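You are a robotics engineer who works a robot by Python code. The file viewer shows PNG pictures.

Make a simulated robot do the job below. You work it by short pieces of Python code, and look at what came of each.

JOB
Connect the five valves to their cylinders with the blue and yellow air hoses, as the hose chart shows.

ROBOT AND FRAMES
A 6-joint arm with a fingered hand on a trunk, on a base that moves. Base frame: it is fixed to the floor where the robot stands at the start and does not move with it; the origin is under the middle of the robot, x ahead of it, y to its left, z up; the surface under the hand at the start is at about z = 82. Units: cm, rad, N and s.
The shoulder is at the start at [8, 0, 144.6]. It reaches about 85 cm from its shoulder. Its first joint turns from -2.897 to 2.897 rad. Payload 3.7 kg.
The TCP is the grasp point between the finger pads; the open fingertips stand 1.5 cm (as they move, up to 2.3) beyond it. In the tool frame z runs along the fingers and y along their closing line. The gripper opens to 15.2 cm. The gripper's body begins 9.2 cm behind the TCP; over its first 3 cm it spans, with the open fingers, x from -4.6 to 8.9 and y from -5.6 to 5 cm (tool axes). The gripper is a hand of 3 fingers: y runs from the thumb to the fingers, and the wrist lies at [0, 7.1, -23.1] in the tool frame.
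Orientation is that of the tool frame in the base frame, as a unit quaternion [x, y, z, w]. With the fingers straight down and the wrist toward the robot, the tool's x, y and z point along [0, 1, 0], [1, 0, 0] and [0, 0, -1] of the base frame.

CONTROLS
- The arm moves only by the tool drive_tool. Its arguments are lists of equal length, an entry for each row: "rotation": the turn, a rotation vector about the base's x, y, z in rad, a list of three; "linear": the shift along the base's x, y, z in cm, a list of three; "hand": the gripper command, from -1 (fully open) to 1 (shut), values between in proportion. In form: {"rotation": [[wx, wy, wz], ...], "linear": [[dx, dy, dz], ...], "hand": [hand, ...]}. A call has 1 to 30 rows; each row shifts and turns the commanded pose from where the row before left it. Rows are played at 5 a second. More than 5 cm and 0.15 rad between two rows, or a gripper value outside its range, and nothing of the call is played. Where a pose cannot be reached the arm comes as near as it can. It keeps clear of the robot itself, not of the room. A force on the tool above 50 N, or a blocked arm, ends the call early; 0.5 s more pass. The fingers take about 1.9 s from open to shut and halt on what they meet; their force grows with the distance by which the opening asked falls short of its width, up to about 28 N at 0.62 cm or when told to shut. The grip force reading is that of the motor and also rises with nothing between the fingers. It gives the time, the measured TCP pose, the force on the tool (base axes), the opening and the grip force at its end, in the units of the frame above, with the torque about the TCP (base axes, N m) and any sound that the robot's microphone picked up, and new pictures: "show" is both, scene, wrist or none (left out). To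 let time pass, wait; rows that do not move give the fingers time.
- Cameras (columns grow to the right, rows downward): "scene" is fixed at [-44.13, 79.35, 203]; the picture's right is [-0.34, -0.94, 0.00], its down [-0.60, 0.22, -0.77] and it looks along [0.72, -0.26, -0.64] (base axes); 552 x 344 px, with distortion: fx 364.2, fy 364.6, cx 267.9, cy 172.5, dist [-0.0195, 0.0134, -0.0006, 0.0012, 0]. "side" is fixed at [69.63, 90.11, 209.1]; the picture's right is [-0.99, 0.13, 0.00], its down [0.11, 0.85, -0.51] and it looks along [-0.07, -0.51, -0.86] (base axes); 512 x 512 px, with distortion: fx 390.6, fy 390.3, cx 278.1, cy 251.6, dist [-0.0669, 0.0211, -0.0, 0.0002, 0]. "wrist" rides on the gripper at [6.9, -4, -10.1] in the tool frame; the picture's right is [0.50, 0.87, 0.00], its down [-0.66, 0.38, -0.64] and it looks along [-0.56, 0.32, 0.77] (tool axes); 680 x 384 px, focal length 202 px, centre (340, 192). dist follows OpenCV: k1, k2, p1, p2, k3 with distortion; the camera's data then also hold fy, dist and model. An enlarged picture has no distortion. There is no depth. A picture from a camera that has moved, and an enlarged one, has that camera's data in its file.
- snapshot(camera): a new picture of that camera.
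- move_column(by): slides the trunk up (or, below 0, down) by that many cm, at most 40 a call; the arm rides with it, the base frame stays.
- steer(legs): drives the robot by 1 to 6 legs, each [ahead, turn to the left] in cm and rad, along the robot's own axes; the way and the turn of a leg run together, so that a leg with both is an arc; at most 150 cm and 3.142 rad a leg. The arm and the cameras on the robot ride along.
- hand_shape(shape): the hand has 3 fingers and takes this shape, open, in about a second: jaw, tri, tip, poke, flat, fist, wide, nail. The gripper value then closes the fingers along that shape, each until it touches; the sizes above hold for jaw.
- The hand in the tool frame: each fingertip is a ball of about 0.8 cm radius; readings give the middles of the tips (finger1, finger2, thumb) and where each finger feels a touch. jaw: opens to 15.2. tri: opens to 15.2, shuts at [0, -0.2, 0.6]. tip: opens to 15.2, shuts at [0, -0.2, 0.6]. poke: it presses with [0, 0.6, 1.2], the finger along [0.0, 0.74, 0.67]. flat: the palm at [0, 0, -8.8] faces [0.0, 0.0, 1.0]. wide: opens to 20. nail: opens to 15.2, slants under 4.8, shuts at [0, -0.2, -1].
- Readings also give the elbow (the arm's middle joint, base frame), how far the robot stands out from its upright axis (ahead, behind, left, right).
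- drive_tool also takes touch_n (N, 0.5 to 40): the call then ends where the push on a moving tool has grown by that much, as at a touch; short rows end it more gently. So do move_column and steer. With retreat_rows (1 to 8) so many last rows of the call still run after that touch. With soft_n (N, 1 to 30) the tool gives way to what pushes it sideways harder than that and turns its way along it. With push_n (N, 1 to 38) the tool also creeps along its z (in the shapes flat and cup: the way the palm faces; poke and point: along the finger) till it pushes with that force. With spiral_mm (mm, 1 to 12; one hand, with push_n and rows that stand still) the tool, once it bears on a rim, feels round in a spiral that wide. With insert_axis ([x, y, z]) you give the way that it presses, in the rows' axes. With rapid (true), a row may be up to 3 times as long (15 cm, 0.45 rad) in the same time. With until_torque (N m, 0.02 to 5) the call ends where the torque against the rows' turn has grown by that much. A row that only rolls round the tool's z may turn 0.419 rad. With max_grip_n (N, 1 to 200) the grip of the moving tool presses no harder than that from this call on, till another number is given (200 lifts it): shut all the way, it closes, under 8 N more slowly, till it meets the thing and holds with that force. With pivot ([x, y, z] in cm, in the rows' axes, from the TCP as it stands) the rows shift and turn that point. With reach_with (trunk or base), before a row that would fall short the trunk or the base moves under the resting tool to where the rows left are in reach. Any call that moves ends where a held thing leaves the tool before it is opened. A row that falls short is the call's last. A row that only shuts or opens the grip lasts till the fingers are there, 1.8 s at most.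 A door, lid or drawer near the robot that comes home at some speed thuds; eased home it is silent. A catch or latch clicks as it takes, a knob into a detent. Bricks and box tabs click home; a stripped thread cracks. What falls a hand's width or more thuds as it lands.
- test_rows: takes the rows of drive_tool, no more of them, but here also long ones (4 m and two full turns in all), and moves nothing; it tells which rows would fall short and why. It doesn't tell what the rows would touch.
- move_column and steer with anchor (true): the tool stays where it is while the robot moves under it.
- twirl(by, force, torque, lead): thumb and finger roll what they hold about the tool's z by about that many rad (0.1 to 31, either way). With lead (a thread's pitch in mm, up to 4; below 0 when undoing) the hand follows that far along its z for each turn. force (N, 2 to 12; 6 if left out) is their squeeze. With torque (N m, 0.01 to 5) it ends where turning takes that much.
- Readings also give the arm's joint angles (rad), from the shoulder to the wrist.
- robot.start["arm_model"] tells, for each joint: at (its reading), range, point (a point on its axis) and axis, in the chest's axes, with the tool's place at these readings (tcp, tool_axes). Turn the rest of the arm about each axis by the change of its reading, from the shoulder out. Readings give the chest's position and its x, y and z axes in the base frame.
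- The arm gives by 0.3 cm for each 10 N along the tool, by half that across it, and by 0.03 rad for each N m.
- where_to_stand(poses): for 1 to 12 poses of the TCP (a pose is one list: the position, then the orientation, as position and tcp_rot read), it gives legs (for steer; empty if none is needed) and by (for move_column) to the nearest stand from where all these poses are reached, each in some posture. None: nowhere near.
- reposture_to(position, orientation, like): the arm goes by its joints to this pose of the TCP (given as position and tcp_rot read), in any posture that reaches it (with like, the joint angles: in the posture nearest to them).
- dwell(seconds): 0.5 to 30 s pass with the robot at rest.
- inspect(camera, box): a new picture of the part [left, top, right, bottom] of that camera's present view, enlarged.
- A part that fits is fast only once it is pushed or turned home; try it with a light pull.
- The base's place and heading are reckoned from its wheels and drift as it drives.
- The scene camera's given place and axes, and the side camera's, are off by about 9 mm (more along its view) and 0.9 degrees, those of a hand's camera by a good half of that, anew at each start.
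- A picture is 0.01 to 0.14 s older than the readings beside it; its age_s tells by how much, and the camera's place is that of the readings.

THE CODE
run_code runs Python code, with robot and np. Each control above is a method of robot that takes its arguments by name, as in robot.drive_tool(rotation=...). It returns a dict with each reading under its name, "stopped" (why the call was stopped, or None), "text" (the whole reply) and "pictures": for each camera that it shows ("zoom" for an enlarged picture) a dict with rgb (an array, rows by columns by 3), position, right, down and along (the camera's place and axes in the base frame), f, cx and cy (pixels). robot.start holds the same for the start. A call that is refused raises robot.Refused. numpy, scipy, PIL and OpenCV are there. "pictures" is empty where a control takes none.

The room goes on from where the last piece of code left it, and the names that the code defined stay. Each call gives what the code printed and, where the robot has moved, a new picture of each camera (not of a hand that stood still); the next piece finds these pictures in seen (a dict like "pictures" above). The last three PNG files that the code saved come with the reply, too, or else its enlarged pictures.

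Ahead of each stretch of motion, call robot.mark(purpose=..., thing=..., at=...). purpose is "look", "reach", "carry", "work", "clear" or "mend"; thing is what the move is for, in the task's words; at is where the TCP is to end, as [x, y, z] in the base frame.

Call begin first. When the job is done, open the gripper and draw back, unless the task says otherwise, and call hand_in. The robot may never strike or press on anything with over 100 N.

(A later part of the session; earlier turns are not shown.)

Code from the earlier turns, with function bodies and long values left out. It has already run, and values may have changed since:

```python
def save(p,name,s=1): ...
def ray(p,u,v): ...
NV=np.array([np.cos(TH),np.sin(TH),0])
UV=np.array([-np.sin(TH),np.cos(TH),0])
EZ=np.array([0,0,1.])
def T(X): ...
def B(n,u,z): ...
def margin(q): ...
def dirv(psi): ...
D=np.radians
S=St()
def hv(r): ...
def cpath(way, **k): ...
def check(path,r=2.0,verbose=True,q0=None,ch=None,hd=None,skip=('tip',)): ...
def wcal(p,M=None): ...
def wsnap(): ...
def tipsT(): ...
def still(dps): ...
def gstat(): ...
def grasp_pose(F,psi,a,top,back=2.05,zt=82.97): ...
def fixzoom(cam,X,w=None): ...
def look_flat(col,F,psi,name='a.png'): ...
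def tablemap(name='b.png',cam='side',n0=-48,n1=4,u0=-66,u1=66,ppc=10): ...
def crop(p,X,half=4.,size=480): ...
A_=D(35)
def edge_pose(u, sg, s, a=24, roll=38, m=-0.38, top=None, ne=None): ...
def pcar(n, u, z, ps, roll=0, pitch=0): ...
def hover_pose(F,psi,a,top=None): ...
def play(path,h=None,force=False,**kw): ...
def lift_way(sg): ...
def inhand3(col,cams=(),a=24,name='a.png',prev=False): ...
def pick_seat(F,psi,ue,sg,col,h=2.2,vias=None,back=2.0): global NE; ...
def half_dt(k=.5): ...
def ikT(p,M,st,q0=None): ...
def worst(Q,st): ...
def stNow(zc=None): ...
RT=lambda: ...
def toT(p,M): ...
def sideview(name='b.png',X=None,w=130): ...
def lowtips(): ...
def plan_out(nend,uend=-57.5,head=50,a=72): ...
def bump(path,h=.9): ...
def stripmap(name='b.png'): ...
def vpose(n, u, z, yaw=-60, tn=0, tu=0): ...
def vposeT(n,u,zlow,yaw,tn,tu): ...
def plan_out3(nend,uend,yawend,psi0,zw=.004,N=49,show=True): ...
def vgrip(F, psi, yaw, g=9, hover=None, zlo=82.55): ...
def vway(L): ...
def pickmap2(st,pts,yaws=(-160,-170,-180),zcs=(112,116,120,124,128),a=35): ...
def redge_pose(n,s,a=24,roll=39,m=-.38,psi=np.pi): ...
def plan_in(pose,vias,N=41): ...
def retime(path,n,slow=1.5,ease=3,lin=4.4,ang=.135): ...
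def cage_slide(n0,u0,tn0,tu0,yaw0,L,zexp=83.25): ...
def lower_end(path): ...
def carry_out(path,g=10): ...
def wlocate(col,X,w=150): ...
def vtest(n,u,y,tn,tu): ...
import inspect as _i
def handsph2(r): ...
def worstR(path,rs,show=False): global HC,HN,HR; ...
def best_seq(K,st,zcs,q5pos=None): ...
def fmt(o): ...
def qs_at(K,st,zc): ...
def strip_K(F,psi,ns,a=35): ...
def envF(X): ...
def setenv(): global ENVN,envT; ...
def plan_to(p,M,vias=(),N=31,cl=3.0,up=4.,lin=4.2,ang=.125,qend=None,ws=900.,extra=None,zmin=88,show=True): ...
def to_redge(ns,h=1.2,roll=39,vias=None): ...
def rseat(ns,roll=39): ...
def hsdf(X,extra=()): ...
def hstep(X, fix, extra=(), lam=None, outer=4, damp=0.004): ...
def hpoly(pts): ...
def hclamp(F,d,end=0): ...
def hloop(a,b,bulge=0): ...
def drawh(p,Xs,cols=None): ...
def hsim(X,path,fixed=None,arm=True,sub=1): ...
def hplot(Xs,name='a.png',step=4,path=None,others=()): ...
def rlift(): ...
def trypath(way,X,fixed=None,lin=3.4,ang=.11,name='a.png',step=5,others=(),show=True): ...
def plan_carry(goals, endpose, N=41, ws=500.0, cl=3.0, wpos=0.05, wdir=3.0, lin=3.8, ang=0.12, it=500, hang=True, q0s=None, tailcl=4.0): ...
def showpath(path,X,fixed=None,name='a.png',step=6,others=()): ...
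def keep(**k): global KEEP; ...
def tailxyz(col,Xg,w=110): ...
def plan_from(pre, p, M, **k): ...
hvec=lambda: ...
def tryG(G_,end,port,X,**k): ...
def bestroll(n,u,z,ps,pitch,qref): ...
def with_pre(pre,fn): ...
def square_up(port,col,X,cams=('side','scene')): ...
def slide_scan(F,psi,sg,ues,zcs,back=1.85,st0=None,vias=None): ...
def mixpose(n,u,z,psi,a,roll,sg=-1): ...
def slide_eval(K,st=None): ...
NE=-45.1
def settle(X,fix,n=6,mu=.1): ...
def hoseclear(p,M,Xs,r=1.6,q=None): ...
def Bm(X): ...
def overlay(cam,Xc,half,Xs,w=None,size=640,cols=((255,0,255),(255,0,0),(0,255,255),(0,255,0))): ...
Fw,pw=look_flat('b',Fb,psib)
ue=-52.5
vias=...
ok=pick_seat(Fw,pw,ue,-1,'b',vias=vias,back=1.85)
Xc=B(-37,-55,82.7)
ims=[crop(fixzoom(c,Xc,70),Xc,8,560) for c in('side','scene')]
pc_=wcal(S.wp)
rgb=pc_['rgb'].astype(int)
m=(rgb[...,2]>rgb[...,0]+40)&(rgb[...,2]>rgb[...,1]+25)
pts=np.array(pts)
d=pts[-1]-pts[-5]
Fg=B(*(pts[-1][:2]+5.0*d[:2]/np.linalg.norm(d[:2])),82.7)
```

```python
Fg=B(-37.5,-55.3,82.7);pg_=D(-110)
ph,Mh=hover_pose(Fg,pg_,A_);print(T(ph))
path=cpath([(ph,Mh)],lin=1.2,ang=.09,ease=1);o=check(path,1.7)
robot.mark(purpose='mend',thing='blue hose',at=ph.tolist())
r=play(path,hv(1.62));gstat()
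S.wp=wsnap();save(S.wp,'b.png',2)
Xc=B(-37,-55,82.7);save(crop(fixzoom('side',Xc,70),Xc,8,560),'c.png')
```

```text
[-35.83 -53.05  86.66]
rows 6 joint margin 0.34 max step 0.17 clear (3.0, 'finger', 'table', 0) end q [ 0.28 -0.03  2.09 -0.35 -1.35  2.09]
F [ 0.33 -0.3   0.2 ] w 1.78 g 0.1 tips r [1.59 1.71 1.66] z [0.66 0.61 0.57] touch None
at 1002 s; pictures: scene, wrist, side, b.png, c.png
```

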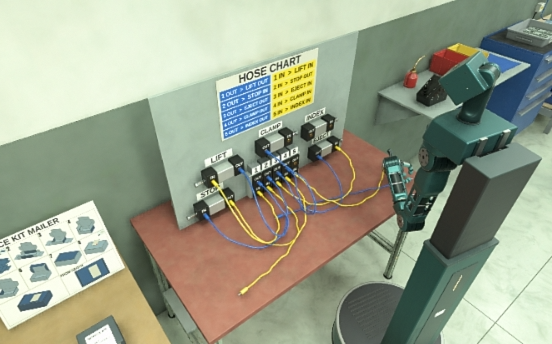

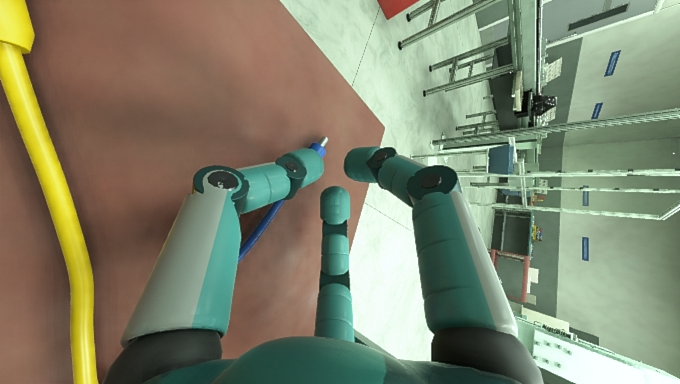

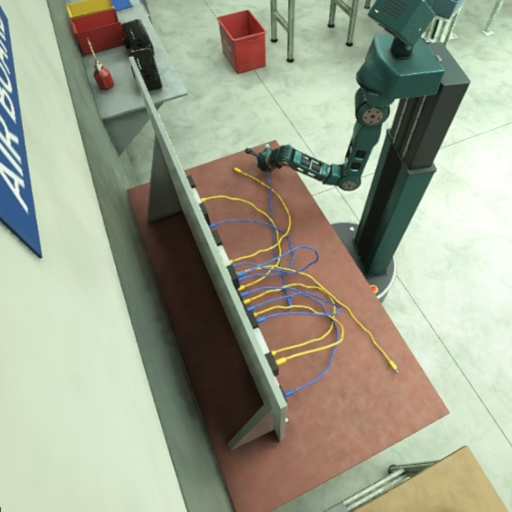

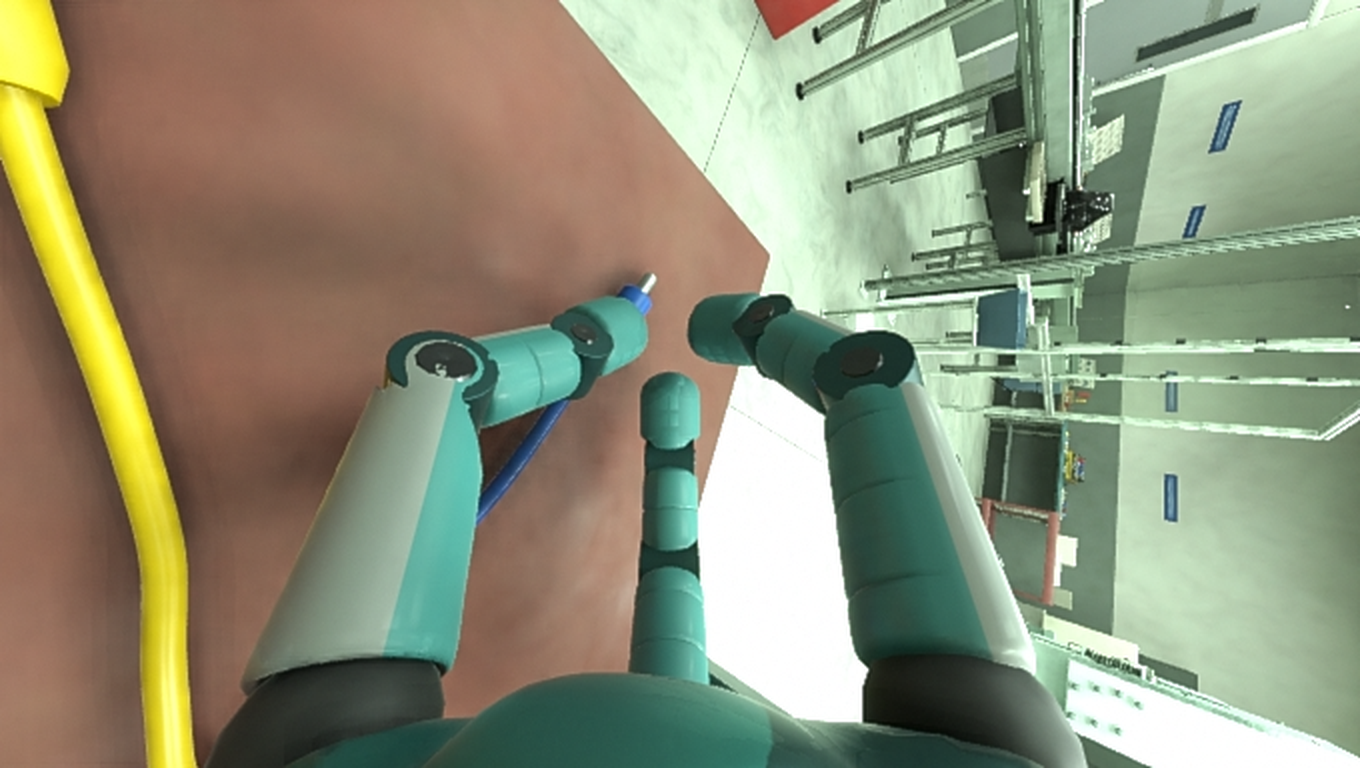

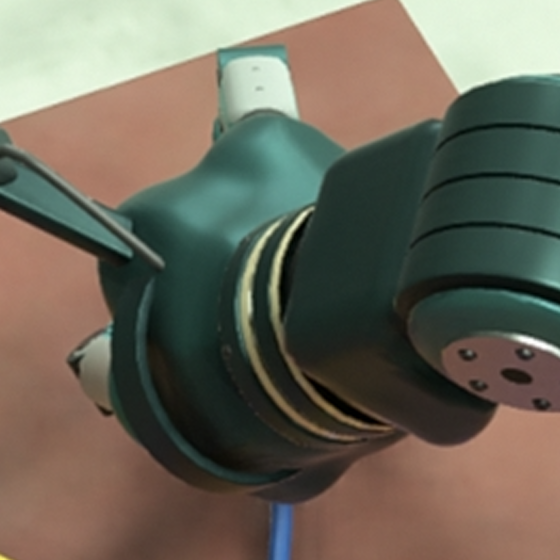

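```python
pc_=wcal(S.wp)
def px2T(p,x,y,z=82.7):
    c,v=ray(p,x,y);return T(c+v*(z-c[2])/v[2])
tip=px2T(pc_,326,138.5);h1=px2T(pc_,279,202,82.6);h2=px2T(pc_,262,230,82.5);print(tip,h1,h2)
d=tip-h1;ps=np.arctan2(d[1],d[0]);print(np.degrees(ps))
Fg=B(*tip)-1.25*dirv(ps)
Fw,pw=look_flat('b',Fg,ps)
```

```text
[-36.96 -57.68  82.7 ] [-35.01 -51.11  82.6 ] [-34.62 -48.88  82.5 ]
-106.5554297448601
flat [-36.61 -56.47] yaw -106.2 shift [-0.01  0.01] inl 46 e 0.41
at 1002 s; pictures: a.png
```

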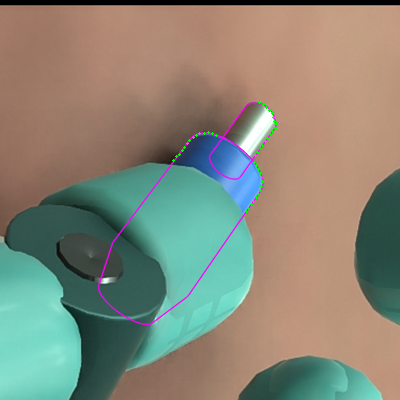

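```python
ue=-55.5
vias=[mixpose(-39,-55.6,84.7,-101,35,3),mixpose(-42.3,-56.2,84.8,-92,34,14),mixpose(-44.6,-56,84.1,-88,28,33)]
print(slide_eval([grasp_pose(Fw,pw,A_,30,back=1.9)]+vias+[edge_pose(ue,-1,1.9,roll=39,m=-.15)]),NE)
ok=pick_seat(Fw,pw,ue,-1,'b',vias=vias,back=1.9);print(ok)
```

```text
(np.float64(4.1), np.float64(0.19), np.float64(0.35), np.float64(0.13), np.float64(1.1)) -45.46041377282995
pinch: tips z [82.94 83.  ] F [ 0.41 -0.01  0.1 ] w 1.44 g 2.9 tips r [1.18 1.55 1.49] z [0.52 0.65 0.57] touch [None, [-1.04, 0.21, 0.71], [-0.32, -0.97, 0.69]] 
rows 17 joint margin 0.35 max step 0.16 clear (1.6, 'finger', 'table', 0) end q [ 1.34 -0.45  1.95  1.48 -0.97  0.35]
F [0.52 0.37 0.1 ] w 1.42 g 3.3 tips r [1.24 1.55 1.49] z [0.51 0.65 0.57] touch [None, [-1.12, 0.22, 0.67], [-0.52, -0.96, 0.65]] 
edge n -45.66 at u -61.4 slope -0.023 pts 34 -63.9 -59.0
NE -45.645025209282224
sunk, stopped False s -0.10 side -0.03
F [-1.04 -0.75  1.7 ] w 1.87 g 0.0 tips r [1.56 1.62 1.62] z [0.48 0.6  0.44] touch [[0.64, 0.67, 0.76], None, [-0.06, -0.92, 0.23]] 
 tips [[-46.86, -56.15, 83.59], [-46.46, -55.29, 81.03], [-44.36, -55.17, 82.92]] touch [[-46.55, -56.14, 82.91], [-45.08, -55.08, 82.74]]
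True
at 1012 s; pictures: scene, wrist, side, c.png, b.png
```

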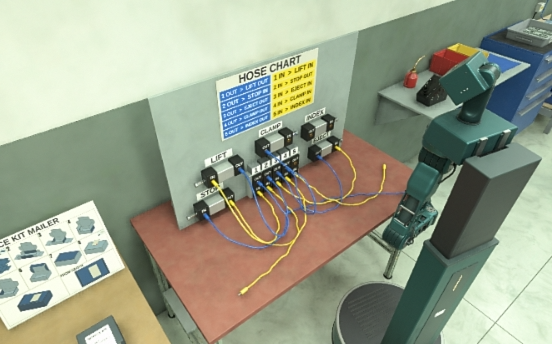

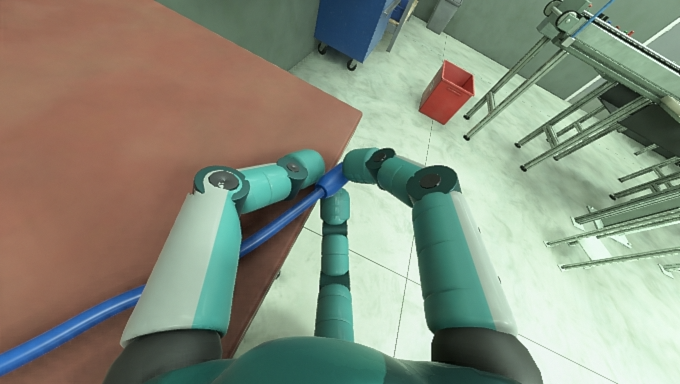

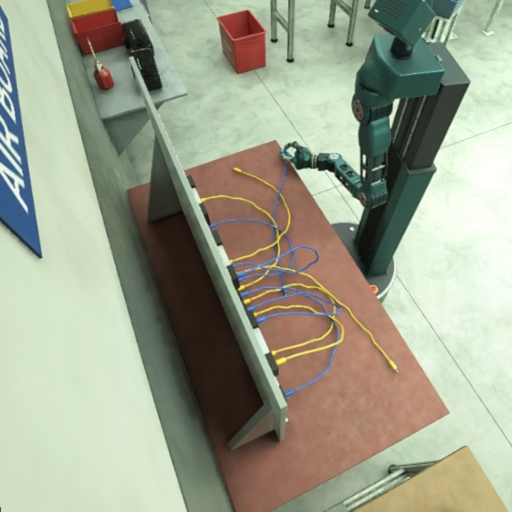

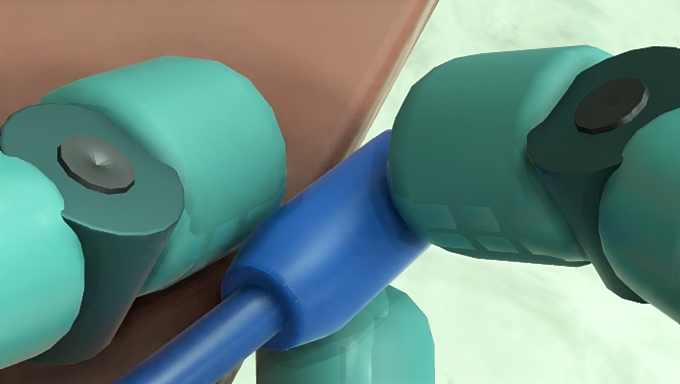

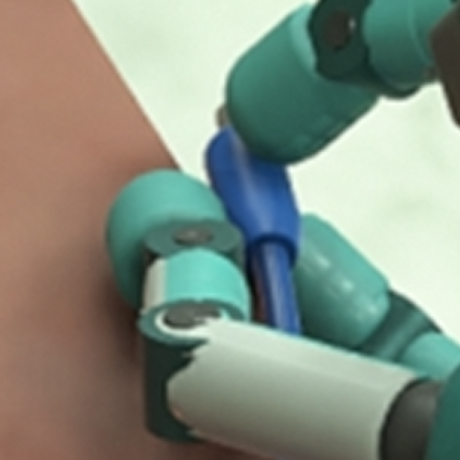

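```python
r=play(still([.03*S.up-.06*NV]*2+[0*EZ]*2),hv(1.0),max_grip_n=16);gstat()
inhand3('b',cams=('side',))
```

```text
F [0.45 0.5  1.  ] w 1.53 g 12.5 tips r [1.45 1.17 1.44] z [0.47 0.52 0.56] touch [[0.75, 0.65, 0.68], [-0.48, 0.42, 0.49], [0.01, -0.87, 0.18]] 
in hand: moved [-0.02 -0.09 -0.03] turned 3.8 beta 22.5 inl [25, 20] | yaw -97.5 pitch -14.8 tip [-46.37 -58.02  81.92] offs [array([-0.33,  0.12, -0.06])]
 lower tips behind F 1.66 top 1.13 dist [1.34, 1.29, 1.3] side -15.0
at 1015 s; pictures: scene, wrist, side, a.png
```

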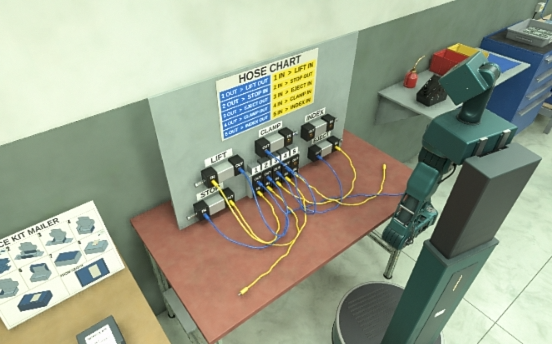

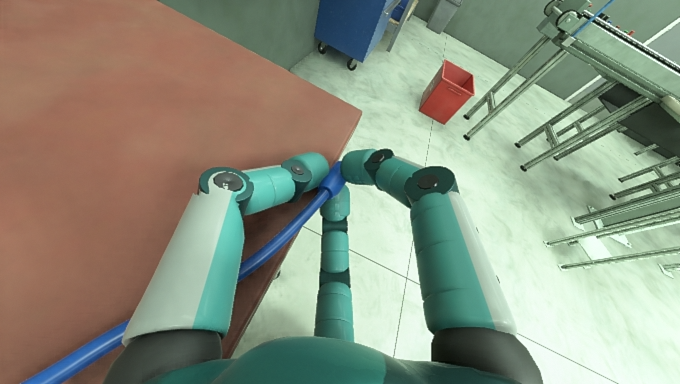

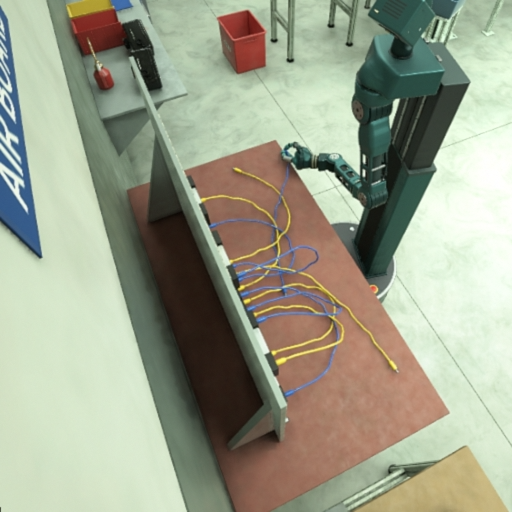

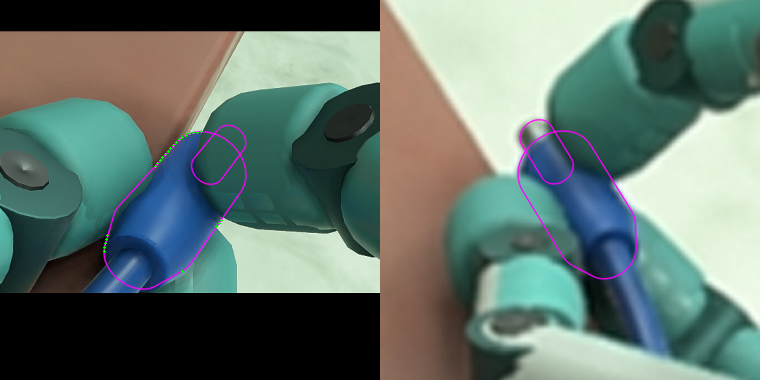

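```python
import linecache
ks=[k for k in linecache.cache if k.startswith('code')]
ks.sort(key=lambda k:int(k[4:]))
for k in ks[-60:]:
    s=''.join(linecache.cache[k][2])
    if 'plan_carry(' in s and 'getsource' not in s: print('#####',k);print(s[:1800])
tablemap('c.png')
```

```text
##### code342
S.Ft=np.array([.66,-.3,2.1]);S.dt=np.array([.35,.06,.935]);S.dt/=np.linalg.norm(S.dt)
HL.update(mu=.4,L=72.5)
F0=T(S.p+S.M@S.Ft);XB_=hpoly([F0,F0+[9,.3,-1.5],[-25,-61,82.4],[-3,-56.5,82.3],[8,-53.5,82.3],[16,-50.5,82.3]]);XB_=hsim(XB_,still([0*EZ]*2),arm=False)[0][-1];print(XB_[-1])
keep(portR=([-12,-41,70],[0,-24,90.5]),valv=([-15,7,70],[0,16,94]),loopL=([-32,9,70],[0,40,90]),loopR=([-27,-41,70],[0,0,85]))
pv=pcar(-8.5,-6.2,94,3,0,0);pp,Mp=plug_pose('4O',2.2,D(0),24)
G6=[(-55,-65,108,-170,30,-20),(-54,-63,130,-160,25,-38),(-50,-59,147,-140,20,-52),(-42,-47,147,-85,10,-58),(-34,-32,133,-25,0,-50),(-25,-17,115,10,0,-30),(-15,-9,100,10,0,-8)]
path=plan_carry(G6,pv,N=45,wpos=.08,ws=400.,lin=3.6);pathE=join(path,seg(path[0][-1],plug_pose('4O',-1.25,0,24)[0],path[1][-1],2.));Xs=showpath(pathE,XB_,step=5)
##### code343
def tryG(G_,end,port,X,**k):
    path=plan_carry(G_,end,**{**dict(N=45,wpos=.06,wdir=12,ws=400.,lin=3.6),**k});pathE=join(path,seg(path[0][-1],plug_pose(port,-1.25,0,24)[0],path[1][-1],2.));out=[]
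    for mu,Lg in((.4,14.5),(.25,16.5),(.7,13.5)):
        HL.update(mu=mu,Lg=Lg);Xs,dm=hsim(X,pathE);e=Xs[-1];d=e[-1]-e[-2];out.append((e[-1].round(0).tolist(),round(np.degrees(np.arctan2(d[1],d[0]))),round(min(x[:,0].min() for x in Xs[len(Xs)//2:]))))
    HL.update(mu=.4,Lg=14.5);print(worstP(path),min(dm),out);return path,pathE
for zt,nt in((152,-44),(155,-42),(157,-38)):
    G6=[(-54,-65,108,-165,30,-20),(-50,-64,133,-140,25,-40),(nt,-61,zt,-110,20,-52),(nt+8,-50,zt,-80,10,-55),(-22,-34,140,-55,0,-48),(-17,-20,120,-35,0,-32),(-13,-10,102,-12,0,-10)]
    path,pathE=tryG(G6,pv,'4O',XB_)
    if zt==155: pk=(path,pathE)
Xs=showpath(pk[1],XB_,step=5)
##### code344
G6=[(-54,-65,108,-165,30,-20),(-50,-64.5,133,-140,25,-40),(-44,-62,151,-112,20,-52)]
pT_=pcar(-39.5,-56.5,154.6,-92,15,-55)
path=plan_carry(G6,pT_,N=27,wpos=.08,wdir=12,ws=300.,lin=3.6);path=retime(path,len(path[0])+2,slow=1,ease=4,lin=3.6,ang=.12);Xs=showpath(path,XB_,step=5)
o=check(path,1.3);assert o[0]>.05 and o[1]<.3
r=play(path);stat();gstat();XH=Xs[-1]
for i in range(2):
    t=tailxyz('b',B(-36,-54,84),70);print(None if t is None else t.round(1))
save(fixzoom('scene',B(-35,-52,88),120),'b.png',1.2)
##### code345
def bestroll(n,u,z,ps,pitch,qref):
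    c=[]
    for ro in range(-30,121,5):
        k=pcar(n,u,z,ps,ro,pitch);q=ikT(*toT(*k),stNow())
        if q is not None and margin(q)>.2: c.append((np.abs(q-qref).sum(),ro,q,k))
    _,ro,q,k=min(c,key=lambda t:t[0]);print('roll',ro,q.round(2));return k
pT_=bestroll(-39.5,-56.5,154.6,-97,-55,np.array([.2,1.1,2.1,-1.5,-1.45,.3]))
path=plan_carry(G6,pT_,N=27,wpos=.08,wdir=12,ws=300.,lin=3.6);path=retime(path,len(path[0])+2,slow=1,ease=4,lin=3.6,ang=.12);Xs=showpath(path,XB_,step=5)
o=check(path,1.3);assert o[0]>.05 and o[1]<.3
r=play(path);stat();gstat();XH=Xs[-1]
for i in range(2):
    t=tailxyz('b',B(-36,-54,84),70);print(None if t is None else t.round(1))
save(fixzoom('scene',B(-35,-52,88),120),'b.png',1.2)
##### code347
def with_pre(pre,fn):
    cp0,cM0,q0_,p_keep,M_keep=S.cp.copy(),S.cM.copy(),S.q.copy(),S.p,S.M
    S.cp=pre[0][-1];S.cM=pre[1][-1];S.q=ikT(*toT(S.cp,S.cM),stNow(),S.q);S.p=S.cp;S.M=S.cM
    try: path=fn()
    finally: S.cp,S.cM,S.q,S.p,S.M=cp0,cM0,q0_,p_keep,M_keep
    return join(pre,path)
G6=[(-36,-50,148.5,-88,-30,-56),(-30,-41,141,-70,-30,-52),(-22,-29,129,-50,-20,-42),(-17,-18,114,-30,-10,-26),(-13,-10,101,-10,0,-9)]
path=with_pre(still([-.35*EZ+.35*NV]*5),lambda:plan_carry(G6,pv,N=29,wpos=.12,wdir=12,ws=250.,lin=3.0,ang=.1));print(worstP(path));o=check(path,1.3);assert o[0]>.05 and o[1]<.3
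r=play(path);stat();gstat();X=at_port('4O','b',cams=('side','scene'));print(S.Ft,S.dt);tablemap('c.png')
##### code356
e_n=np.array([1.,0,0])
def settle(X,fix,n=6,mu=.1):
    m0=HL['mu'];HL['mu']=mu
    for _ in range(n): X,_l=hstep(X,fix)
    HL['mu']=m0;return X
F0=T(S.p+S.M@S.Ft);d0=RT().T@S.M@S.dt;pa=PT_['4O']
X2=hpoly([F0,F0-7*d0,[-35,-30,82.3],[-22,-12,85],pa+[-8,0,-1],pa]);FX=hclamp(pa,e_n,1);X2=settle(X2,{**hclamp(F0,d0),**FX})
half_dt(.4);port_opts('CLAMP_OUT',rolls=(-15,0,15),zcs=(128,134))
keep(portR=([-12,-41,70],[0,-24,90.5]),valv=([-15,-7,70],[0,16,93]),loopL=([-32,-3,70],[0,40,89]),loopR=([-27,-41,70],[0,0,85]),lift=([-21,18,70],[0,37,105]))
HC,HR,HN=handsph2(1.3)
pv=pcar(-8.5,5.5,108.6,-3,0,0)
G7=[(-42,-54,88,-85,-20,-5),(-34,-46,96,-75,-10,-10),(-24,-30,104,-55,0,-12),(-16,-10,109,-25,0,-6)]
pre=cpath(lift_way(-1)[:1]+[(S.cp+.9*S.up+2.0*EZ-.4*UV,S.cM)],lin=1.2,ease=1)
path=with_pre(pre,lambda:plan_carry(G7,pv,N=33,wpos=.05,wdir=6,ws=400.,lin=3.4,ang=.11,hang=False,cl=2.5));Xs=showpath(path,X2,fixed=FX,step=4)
at 1018 s; pictures: c.png
```

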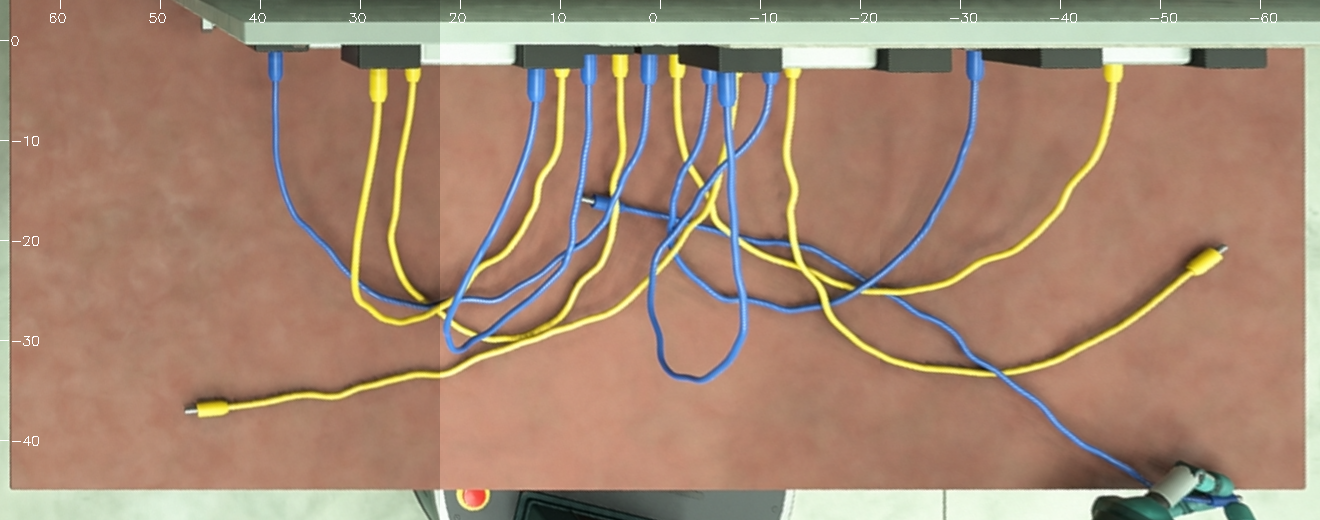

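```python
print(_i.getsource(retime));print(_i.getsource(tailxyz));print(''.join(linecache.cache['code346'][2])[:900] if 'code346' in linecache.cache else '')
print(S.Ft,S.dt);Ft_raw,dt_raw=S.Ft.copy(),S.dt.copy()
half_dt(.4);print(S.Ft,S.dt)
HC,HR,HN=handsph2(1.3)
F0=T(S.p+S.M@S.Ft);d0=RT().T@S.M@S.dt
XB_=hpoly([F0,F0-4*d0,[-43,-47.5,82.4],[-39,-41,82.3],[-33,-33.5,82.3],[-28.5,-28,82.3],[-24.5,-21.5,82.3],[-20.5,-14,82.3],[-19.5,-8,82.3],[-17.5,0,82.3],[-16,6.5,82.6]])
print(np.linalg.norm(np.diff(XB_,axis=0),axis=1).sum())
XB_=hsim(XB_,still([0*EZ]*2),arm=False)[0][-1];print(XB_[::5].round(1))
pT_=bestroll(-38.5,-57.5,154.6,-97,-55,np.array([.2,1.1,2.1,-1.5,-1.45,.3]))
pre=cpath(lift_way(-1)[:1]+[(S.cp+.9*S.up+2.0*EZ-.6*UV,S.cM)],lin=1.2,ease=1)
G6=[(-46,-64,88,-100,-25,-3),(-45,-75,97,-105,-15,-12),(-43,-80,115,-105,-15,-28),(-41,-74,137,-100,-20,-45),(-39.5,-65,150,-98,-25,-53)]
path=with_pre(pre,lambda:plan_carry(G6,pT_,N=33,wpos=.08,wdir=12,ws=300.,lin=3.6));Xs=showpath(path,XB_,step=3)
print([(i,round(float(np.interp(-21,X[:,1],X[:,2])),1)) for i,X in enumerate(Xs) if X[-1,1]>-22][::2])
```

```text
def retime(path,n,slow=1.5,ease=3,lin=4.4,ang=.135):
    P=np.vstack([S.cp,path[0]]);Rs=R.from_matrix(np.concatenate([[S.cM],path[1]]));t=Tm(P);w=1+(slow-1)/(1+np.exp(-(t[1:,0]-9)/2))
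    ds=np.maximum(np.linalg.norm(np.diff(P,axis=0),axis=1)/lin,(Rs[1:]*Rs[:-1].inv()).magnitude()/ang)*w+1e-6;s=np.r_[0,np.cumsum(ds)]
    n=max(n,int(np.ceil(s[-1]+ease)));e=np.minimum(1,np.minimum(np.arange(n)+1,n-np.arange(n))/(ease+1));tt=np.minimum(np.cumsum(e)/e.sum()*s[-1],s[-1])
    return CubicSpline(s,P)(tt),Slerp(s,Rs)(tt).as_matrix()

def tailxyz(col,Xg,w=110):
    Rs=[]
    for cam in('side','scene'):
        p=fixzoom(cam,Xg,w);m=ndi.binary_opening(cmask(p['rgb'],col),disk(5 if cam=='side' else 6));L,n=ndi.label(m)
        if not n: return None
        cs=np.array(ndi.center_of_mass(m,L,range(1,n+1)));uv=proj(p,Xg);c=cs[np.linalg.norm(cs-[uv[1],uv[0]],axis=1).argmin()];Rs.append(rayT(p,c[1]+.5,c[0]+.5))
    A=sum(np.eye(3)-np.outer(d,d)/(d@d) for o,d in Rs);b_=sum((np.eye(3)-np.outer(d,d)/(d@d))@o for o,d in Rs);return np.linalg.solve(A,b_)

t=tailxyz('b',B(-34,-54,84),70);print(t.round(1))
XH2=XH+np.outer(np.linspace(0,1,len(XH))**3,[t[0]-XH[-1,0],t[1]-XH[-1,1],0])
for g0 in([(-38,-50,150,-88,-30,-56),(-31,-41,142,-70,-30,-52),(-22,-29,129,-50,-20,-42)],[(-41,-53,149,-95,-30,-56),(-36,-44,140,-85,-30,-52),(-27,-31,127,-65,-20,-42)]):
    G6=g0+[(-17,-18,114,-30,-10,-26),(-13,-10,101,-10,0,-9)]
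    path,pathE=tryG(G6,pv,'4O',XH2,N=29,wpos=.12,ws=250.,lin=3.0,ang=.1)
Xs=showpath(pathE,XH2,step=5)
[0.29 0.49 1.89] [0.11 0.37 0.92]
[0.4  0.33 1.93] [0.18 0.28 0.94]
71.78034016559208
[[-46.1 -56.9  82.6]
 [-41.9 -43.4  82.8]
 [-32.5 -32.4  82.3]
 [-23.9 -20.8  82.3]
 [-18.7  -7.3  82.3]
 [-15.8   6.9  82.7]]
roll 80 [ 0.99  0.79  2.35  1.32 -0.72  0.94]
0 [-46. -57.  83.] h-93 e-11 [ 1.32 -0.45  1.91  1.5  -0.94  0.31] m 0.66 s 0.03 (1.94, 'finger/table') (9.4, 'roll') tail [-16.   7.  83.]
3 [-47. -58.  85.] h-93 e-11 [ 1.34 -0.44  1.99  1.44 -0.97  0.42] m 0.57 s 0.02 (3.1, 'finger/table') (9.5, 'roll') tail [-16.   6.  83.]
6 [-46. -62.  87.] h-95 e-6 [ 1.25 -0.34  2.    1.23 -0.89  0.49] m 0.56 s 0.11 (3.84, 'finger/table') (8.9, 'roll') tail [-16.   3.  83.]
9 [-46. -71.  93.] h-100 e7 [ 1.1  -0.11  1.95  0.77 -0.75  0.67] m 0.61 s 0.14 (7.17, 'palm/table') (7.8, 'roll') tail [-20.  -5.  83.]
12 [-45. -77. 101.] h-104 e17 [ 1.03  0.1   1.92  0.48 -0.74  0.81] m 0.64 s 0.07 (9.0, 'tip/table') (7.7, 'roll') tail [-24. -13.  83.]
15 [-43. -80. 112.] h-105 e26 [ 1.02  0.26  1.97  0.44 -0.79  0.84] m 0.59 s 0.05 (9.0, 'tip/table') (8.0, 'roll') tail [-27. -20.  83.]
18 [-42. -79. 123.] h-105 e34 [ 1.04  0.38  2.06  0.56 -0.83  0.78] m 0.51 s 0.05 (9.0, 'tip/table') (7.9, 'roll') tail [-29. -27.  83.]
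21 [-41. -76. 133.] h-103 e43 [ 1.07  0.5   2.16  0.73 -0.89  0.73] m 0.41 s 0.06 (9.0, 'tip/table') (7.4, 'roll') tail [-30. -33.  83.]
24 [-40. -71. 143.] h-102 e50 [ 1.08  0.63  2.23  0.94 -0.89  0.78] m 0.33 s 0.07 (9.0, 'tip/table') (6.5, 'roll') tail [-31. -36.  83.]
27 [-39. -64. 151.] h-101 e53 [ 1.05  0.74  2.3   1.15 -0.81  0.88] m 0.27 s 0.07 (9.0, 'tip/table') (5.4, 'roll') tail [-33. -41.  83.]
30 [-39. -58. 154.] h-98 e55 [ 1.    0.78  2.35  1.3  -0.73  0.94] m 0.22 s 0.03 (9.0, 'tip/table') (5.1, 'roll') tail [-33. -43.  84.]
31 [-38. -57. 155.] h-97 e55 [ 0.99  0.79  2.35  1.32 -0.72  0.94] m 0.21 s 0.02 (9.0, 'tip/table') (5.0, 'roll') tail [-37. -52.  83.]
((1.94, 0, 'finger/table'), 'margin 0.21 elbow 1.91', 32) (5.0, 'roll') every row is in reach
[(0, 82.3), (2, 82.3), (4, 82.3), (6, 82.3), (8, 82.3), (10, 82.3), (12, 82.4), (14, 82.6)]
at 1018 s; pictures: scene, wrist, side, a.png
```

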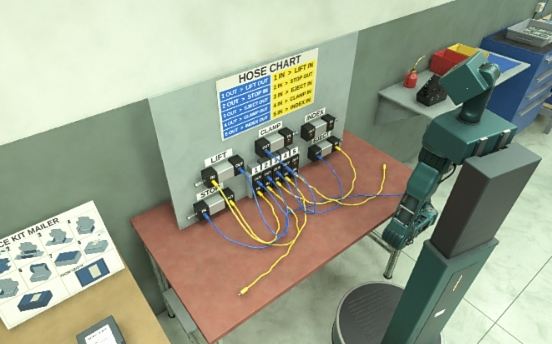

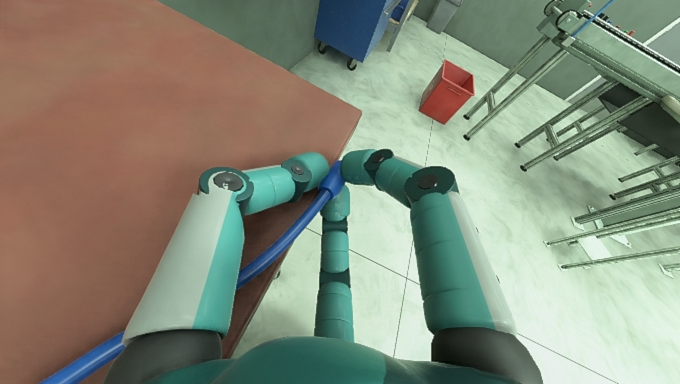

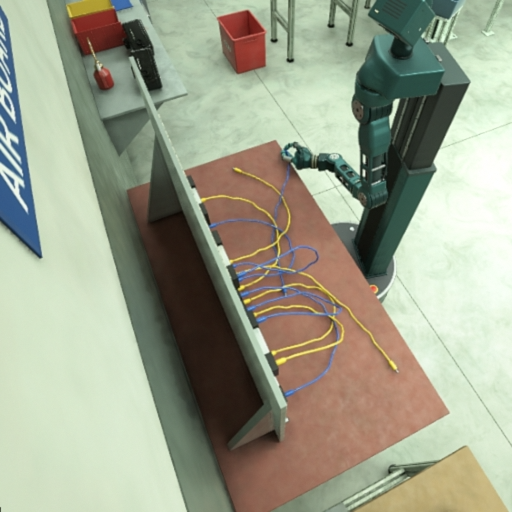

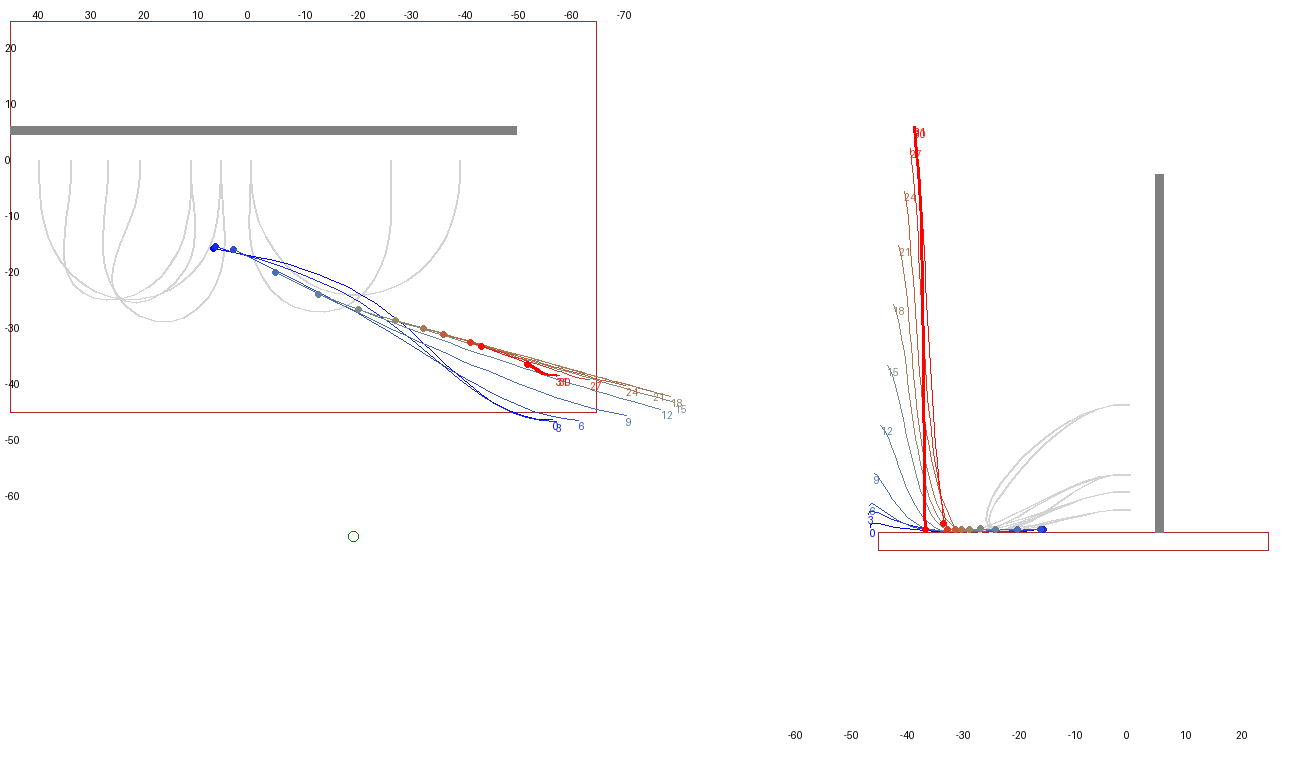

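```python
for ps in(-97,-85):
  for ro in range(-60,91,15):
    k=pcar(-38.5,-57.5,154.6,ps,ro,-55);q=ikT(*toT(*k),stNow());print(ps,ro,None if q is None else (q.round(2),round(margin(q),2)))
```

```text
-97 -60 (array([ 0.2 ,  1.18,  2.16, -1.4 , -1.64, -0.09]), np.float64(0.37))
-97 -45 (array([ 0.23,  1.21,  2.28, -1.18, -1.75, -0.06]), np.float64(0.26))
-97 -30 (array([ 0.29,  1.23,  2.4 , -0.93, -1.89,  0.02]), np.float64(0.12))
-97 -15 (array([ 0.4 ,  1.25,  2.5 , -0.62, -2.03,  0.21]), np.float64(-0.03))
-97 0 (array([ 0.55,  1.24,  2.57, -0.22, -2.09,  0.53]), np.float64(-0.08))
-97 15 (array([ 0.71,  1.18,  2.61,  0.18, -1.97,  0.89]), np.float64(-0.05))
-97 30 (array([ 0.86,  1.09,  2.61,  0.47, -1.7 ,  1.12]), np.float64(-0.04))
-97 45 (array([ 0.95,  0.98,  2.57,  0.68, -1.37,  1.21]), np.float64(-0.0))
-97 60 (array([ 1.  ,  0.88,  2.49,  0.9 , -1.05,  1.18]), np.float64(0.07))
-97 75 (array([ 1.  ,  0.81,  2.39,  1.19, -0.79,  1.03]), np.float64(0.17))
-97 90 (array([ 0.98,  0.76,  2.28,  1.62, -0.62,  0.73]), np.float64(0.29))
-85 -60 (array([ 0.25,  1.21,  2.33, -1.18, -1.77, -0.25]), np.float64(0.23))
-85 -45 (array([ 0.32,  1.26,  2.43, -0.94, -1.95, -0.17]), np.float64(0.05))
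-85 -30 (array([ 0.44,  1.29,  2.51, -0.62, -2.15,  0.04]), np.float64(-0.14))
-85 -15 (array([ 0.6 ,  1.3 ,  2.57, -0.17, -2.25,  0.43]), np.float64(-0.25))
-85 0 (array([ 0.79,  1.26,  2.61,  0.3 , -2.14,  0.87]), np.float64(-0.14))
-85 15 (array([ 0.95,  1.18,  2.6 ,  0.62, -1.86,  1.14]), np.float64(-0.04))
-85 30 (array([ 1.05,  1.07,  2.57,  0.82, -1.53,  1.24]), np.float64(0.0))
-85 45 (array([ 1.1 ,  0.96,  2.5 ,  1.01, -1.22,  1.23]), np.float64(0.07))
-85 60 (array([ 1.1 ,  0.87,  2.41,  1.24, -0.96,  1.13]), np.float64(0.15))
-85 75 (array([ 1.07,  0.81,  2.31,  1.54, -0.77,  0.93]), np.float64(0.25))
-85 90 (array([ 1.03,  0.78,  2.21,  1.94, -0.66,  0.65]), np.float64(0.36))
at 1018 s; pictures: none, as the robot has not moved
```

```python
pT_=pcar(-37.5,-59,154.6,-102,-38,-55);q=ikT(*toT(*pT_),stNow());print(q,margin(q))
G6=[(-45,-64,88,-102,25,-3),(-43,-74,97,-106,15,-12),(-41,-79,115,-106,0,-28),(-39.5,-75,137,-104,-20,-45),(-38.5,-66,150,-102,-33,-53)]
path=with_pre(pre,lambda:retime(plan_carry(G6,pT_,N=33,wpos=.08,wdir=12,ws=300.,lin=3.3,ang=.11),30,slow=1,ease=3,lin=3.3,ang=.11));Xs=showpath(path,XB_,step=3)
print([(i,round(float(np.interp(-21,X[:,1],X[:,2])),1)) for i,X in enumerate(Xs) if X[-1,1]>-22][::2])
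check(path,1.3)
```

```text
[ 0.25  1.2   2.22 -1.13 -1.72  0.09] 0.2868585572891835
0 [-46. -57.  83.] h-93 e-11 [ 1.32 -0.45  1.91  1.5  -0.94  0.31] m 0.66 s 0.03 (1.94, 'finger/table') (9.4, 'roll') tail [-16.   7.  83.]
3 [-47. -58.  85.] h-93 e-11 [ 1.34 -0.44  1.99  1.44 -0.97  0.42] m 0.57 s 0.02 (3.1, 'finger/table') (9.5, 'roll') tail [-16.   6.  83.]
6 [-46. -61.  87.] h-95 e-6 [ 1.23 -0.35  1.99  1.26 -0.87  0.48] m 0.57 s 0.09 (3.31, 'finger/table') (8.9, 'roll') tail [-16.   4.  83.]
9 [-44. -69.  92.] h-100 e5 [ 1.06 -0.14  1.95  0.85 -0.7   0.67] m 0.62 s 0.13 (5.95, 'finger/table') (7.7, 'roll') tail [-19.  -3.  83.]
12 [-43. -75. 100.] h-103 e14 [ 0.98  0.05  1.94  0.5  -0.7   0.87] m 0.63 s 0.11 (9.0, 'tip/table') (7.7, 'roll') tail [-23. -10.  83.]
15 [-42. -78. 109.] h-105 e23 [ 0.93  0.23  1.99  0.2  -0.86  0.97] m 0.58 s 0.09 (9.0, 'tip/table') (8.2, 'roll') tail [-25. -17.  83.]
18 [-41. -79. 118.] h-105 e31 [ 0.86  0.41  2.06 -0.05 -1.09  0.95] m 0.51 s 0.08 (9.0, 'tip/table') (8.7, 'roll') tail [-27. -24.  83.]
21 [-40. -78. 128.] h-105 e39 [ 0.77  0.59  2.11 -0.29 -1.33  0.83] m 0.45 s 0.08 (9.0, 'tip/table') (8.9, 'roll') tail [-28. -30.  83.]
24 [-39. -75. 137.] h-104 e46 [ 0.67  0.78  2.13 -0.53 -1.51  0.63] m 0.44 s 0.08 (9.0, 'tip/table') (8.9, 'roll') tail [-30. -35.  83.]
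27 [-39. -70. 146.] h-103 e51 [ 0.55  0.96  2.15 -0.77 -1.64  0.41] m 0.37 s 0.08 (9.0, 'tip/table') (8.7, 'cam') tail [-31. -39.  83.]
30 [-38. -63. 152.] h-103 e54 [ 0.37  1.12  2.19 -1.01 -1.7   0.19] m 0.31 s 0.08 (9.0, 'tip/table') (8.5, 'cam') tail [-32. -44.  83.]
33 [-38. -59. 155.] h-102 e55 [ 0.25  1.2   2.22 -1.13 -1.72  0.09] m 0.29 s 0.02 (9.0, 'tip/table') (8.7, 'cam') tail [-36. -53.  83.]
((1.94, 0, 'finger/table'), 'margin 0.29 elbow 1.91', 34) (7.6, 'roll') every row is in reach
[(0, 82.3), (2, 82.3), (4, 82.3), (6, 82.3), (8, 82.3), (10, 82.3), (12, 82.3), (14, 82.5), (16, 82.7)]
rows 34 joint margin 0.29 max step 0.14 clear (1.8, 'palm', 'table', 0) end q [ 0.25  1.2   2.22 -1.13 -1.72  0.09]
at 1018 s; pictures: scene, wrist, side, a.png
```

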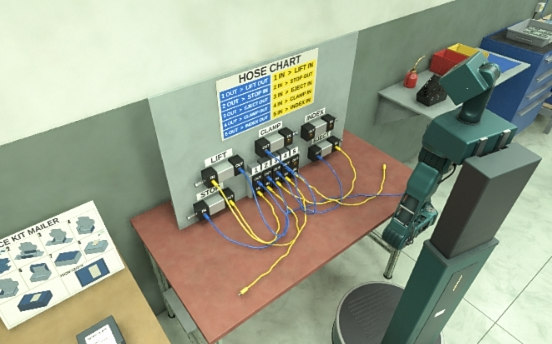

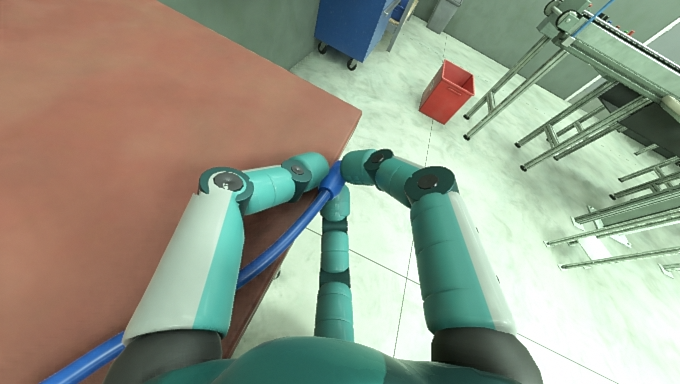

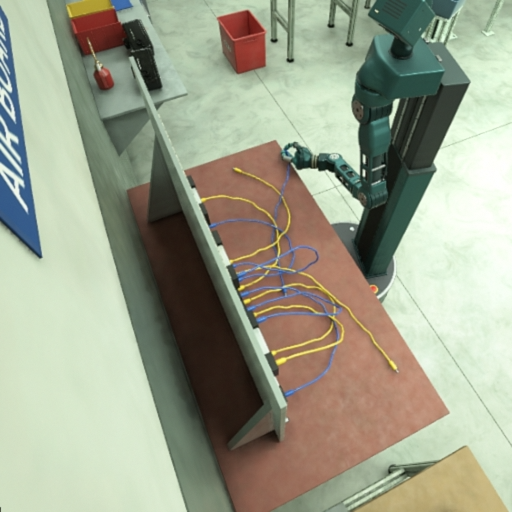

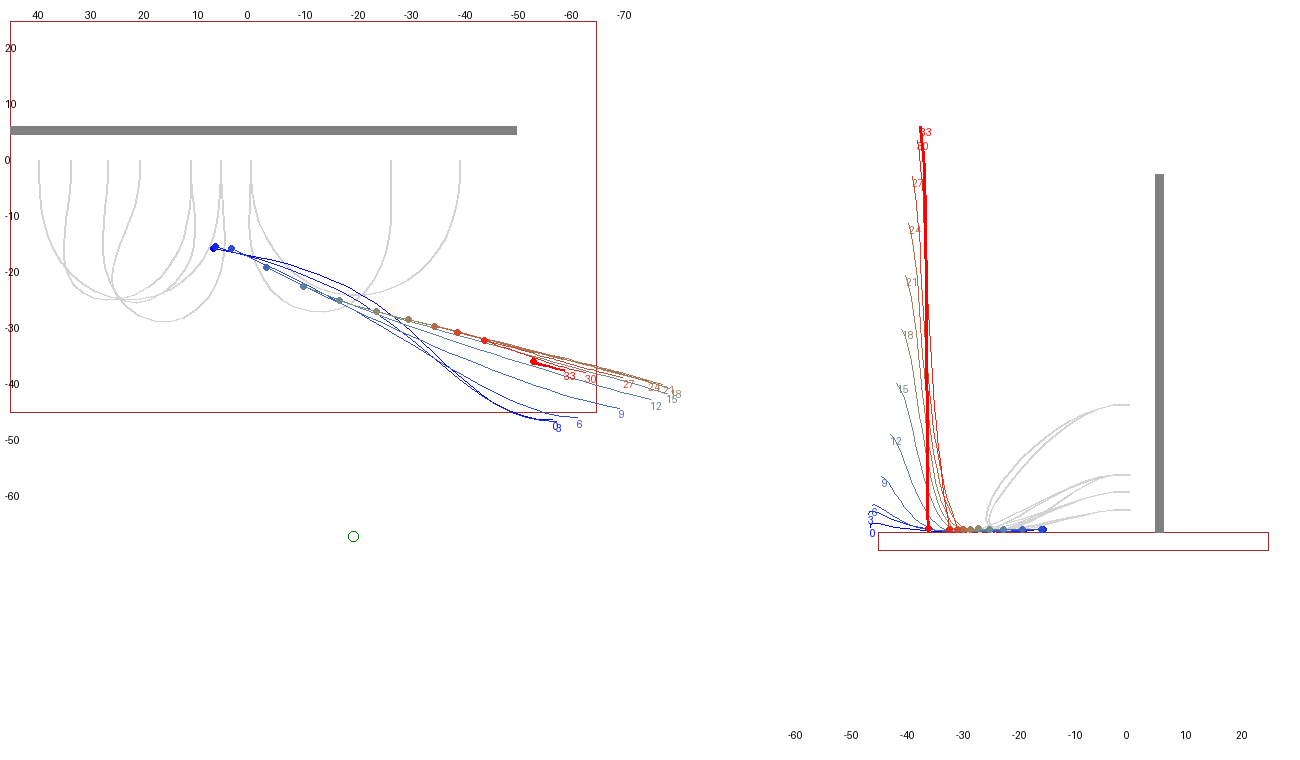

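```python
robot.mark(purpose='carry',thing='blue hose to 5 OUT',at=path[0][-1].tolist())
PA=(path[0][:21],path[1][:21]);PB=(path[0][21:],path[1][21:])
r=play(PA);gstat()
tablemap('c.png')
S.wp=wsnap();save(S.wp,'b.png',2)
```

```text
F [-0.33  0.3  -0.1 ] w 1.63 g 16.5 tips r [1.33 1.13 1.25] z [0.38 0.37 0.46] touch [[0.79, 0.34, 0.5], [-0.52, 0.31, 0.36], [-0.06, -0.75, 0.26]]
at 1023 s; pictures: scene, wrist, side, c.png, b.png
```

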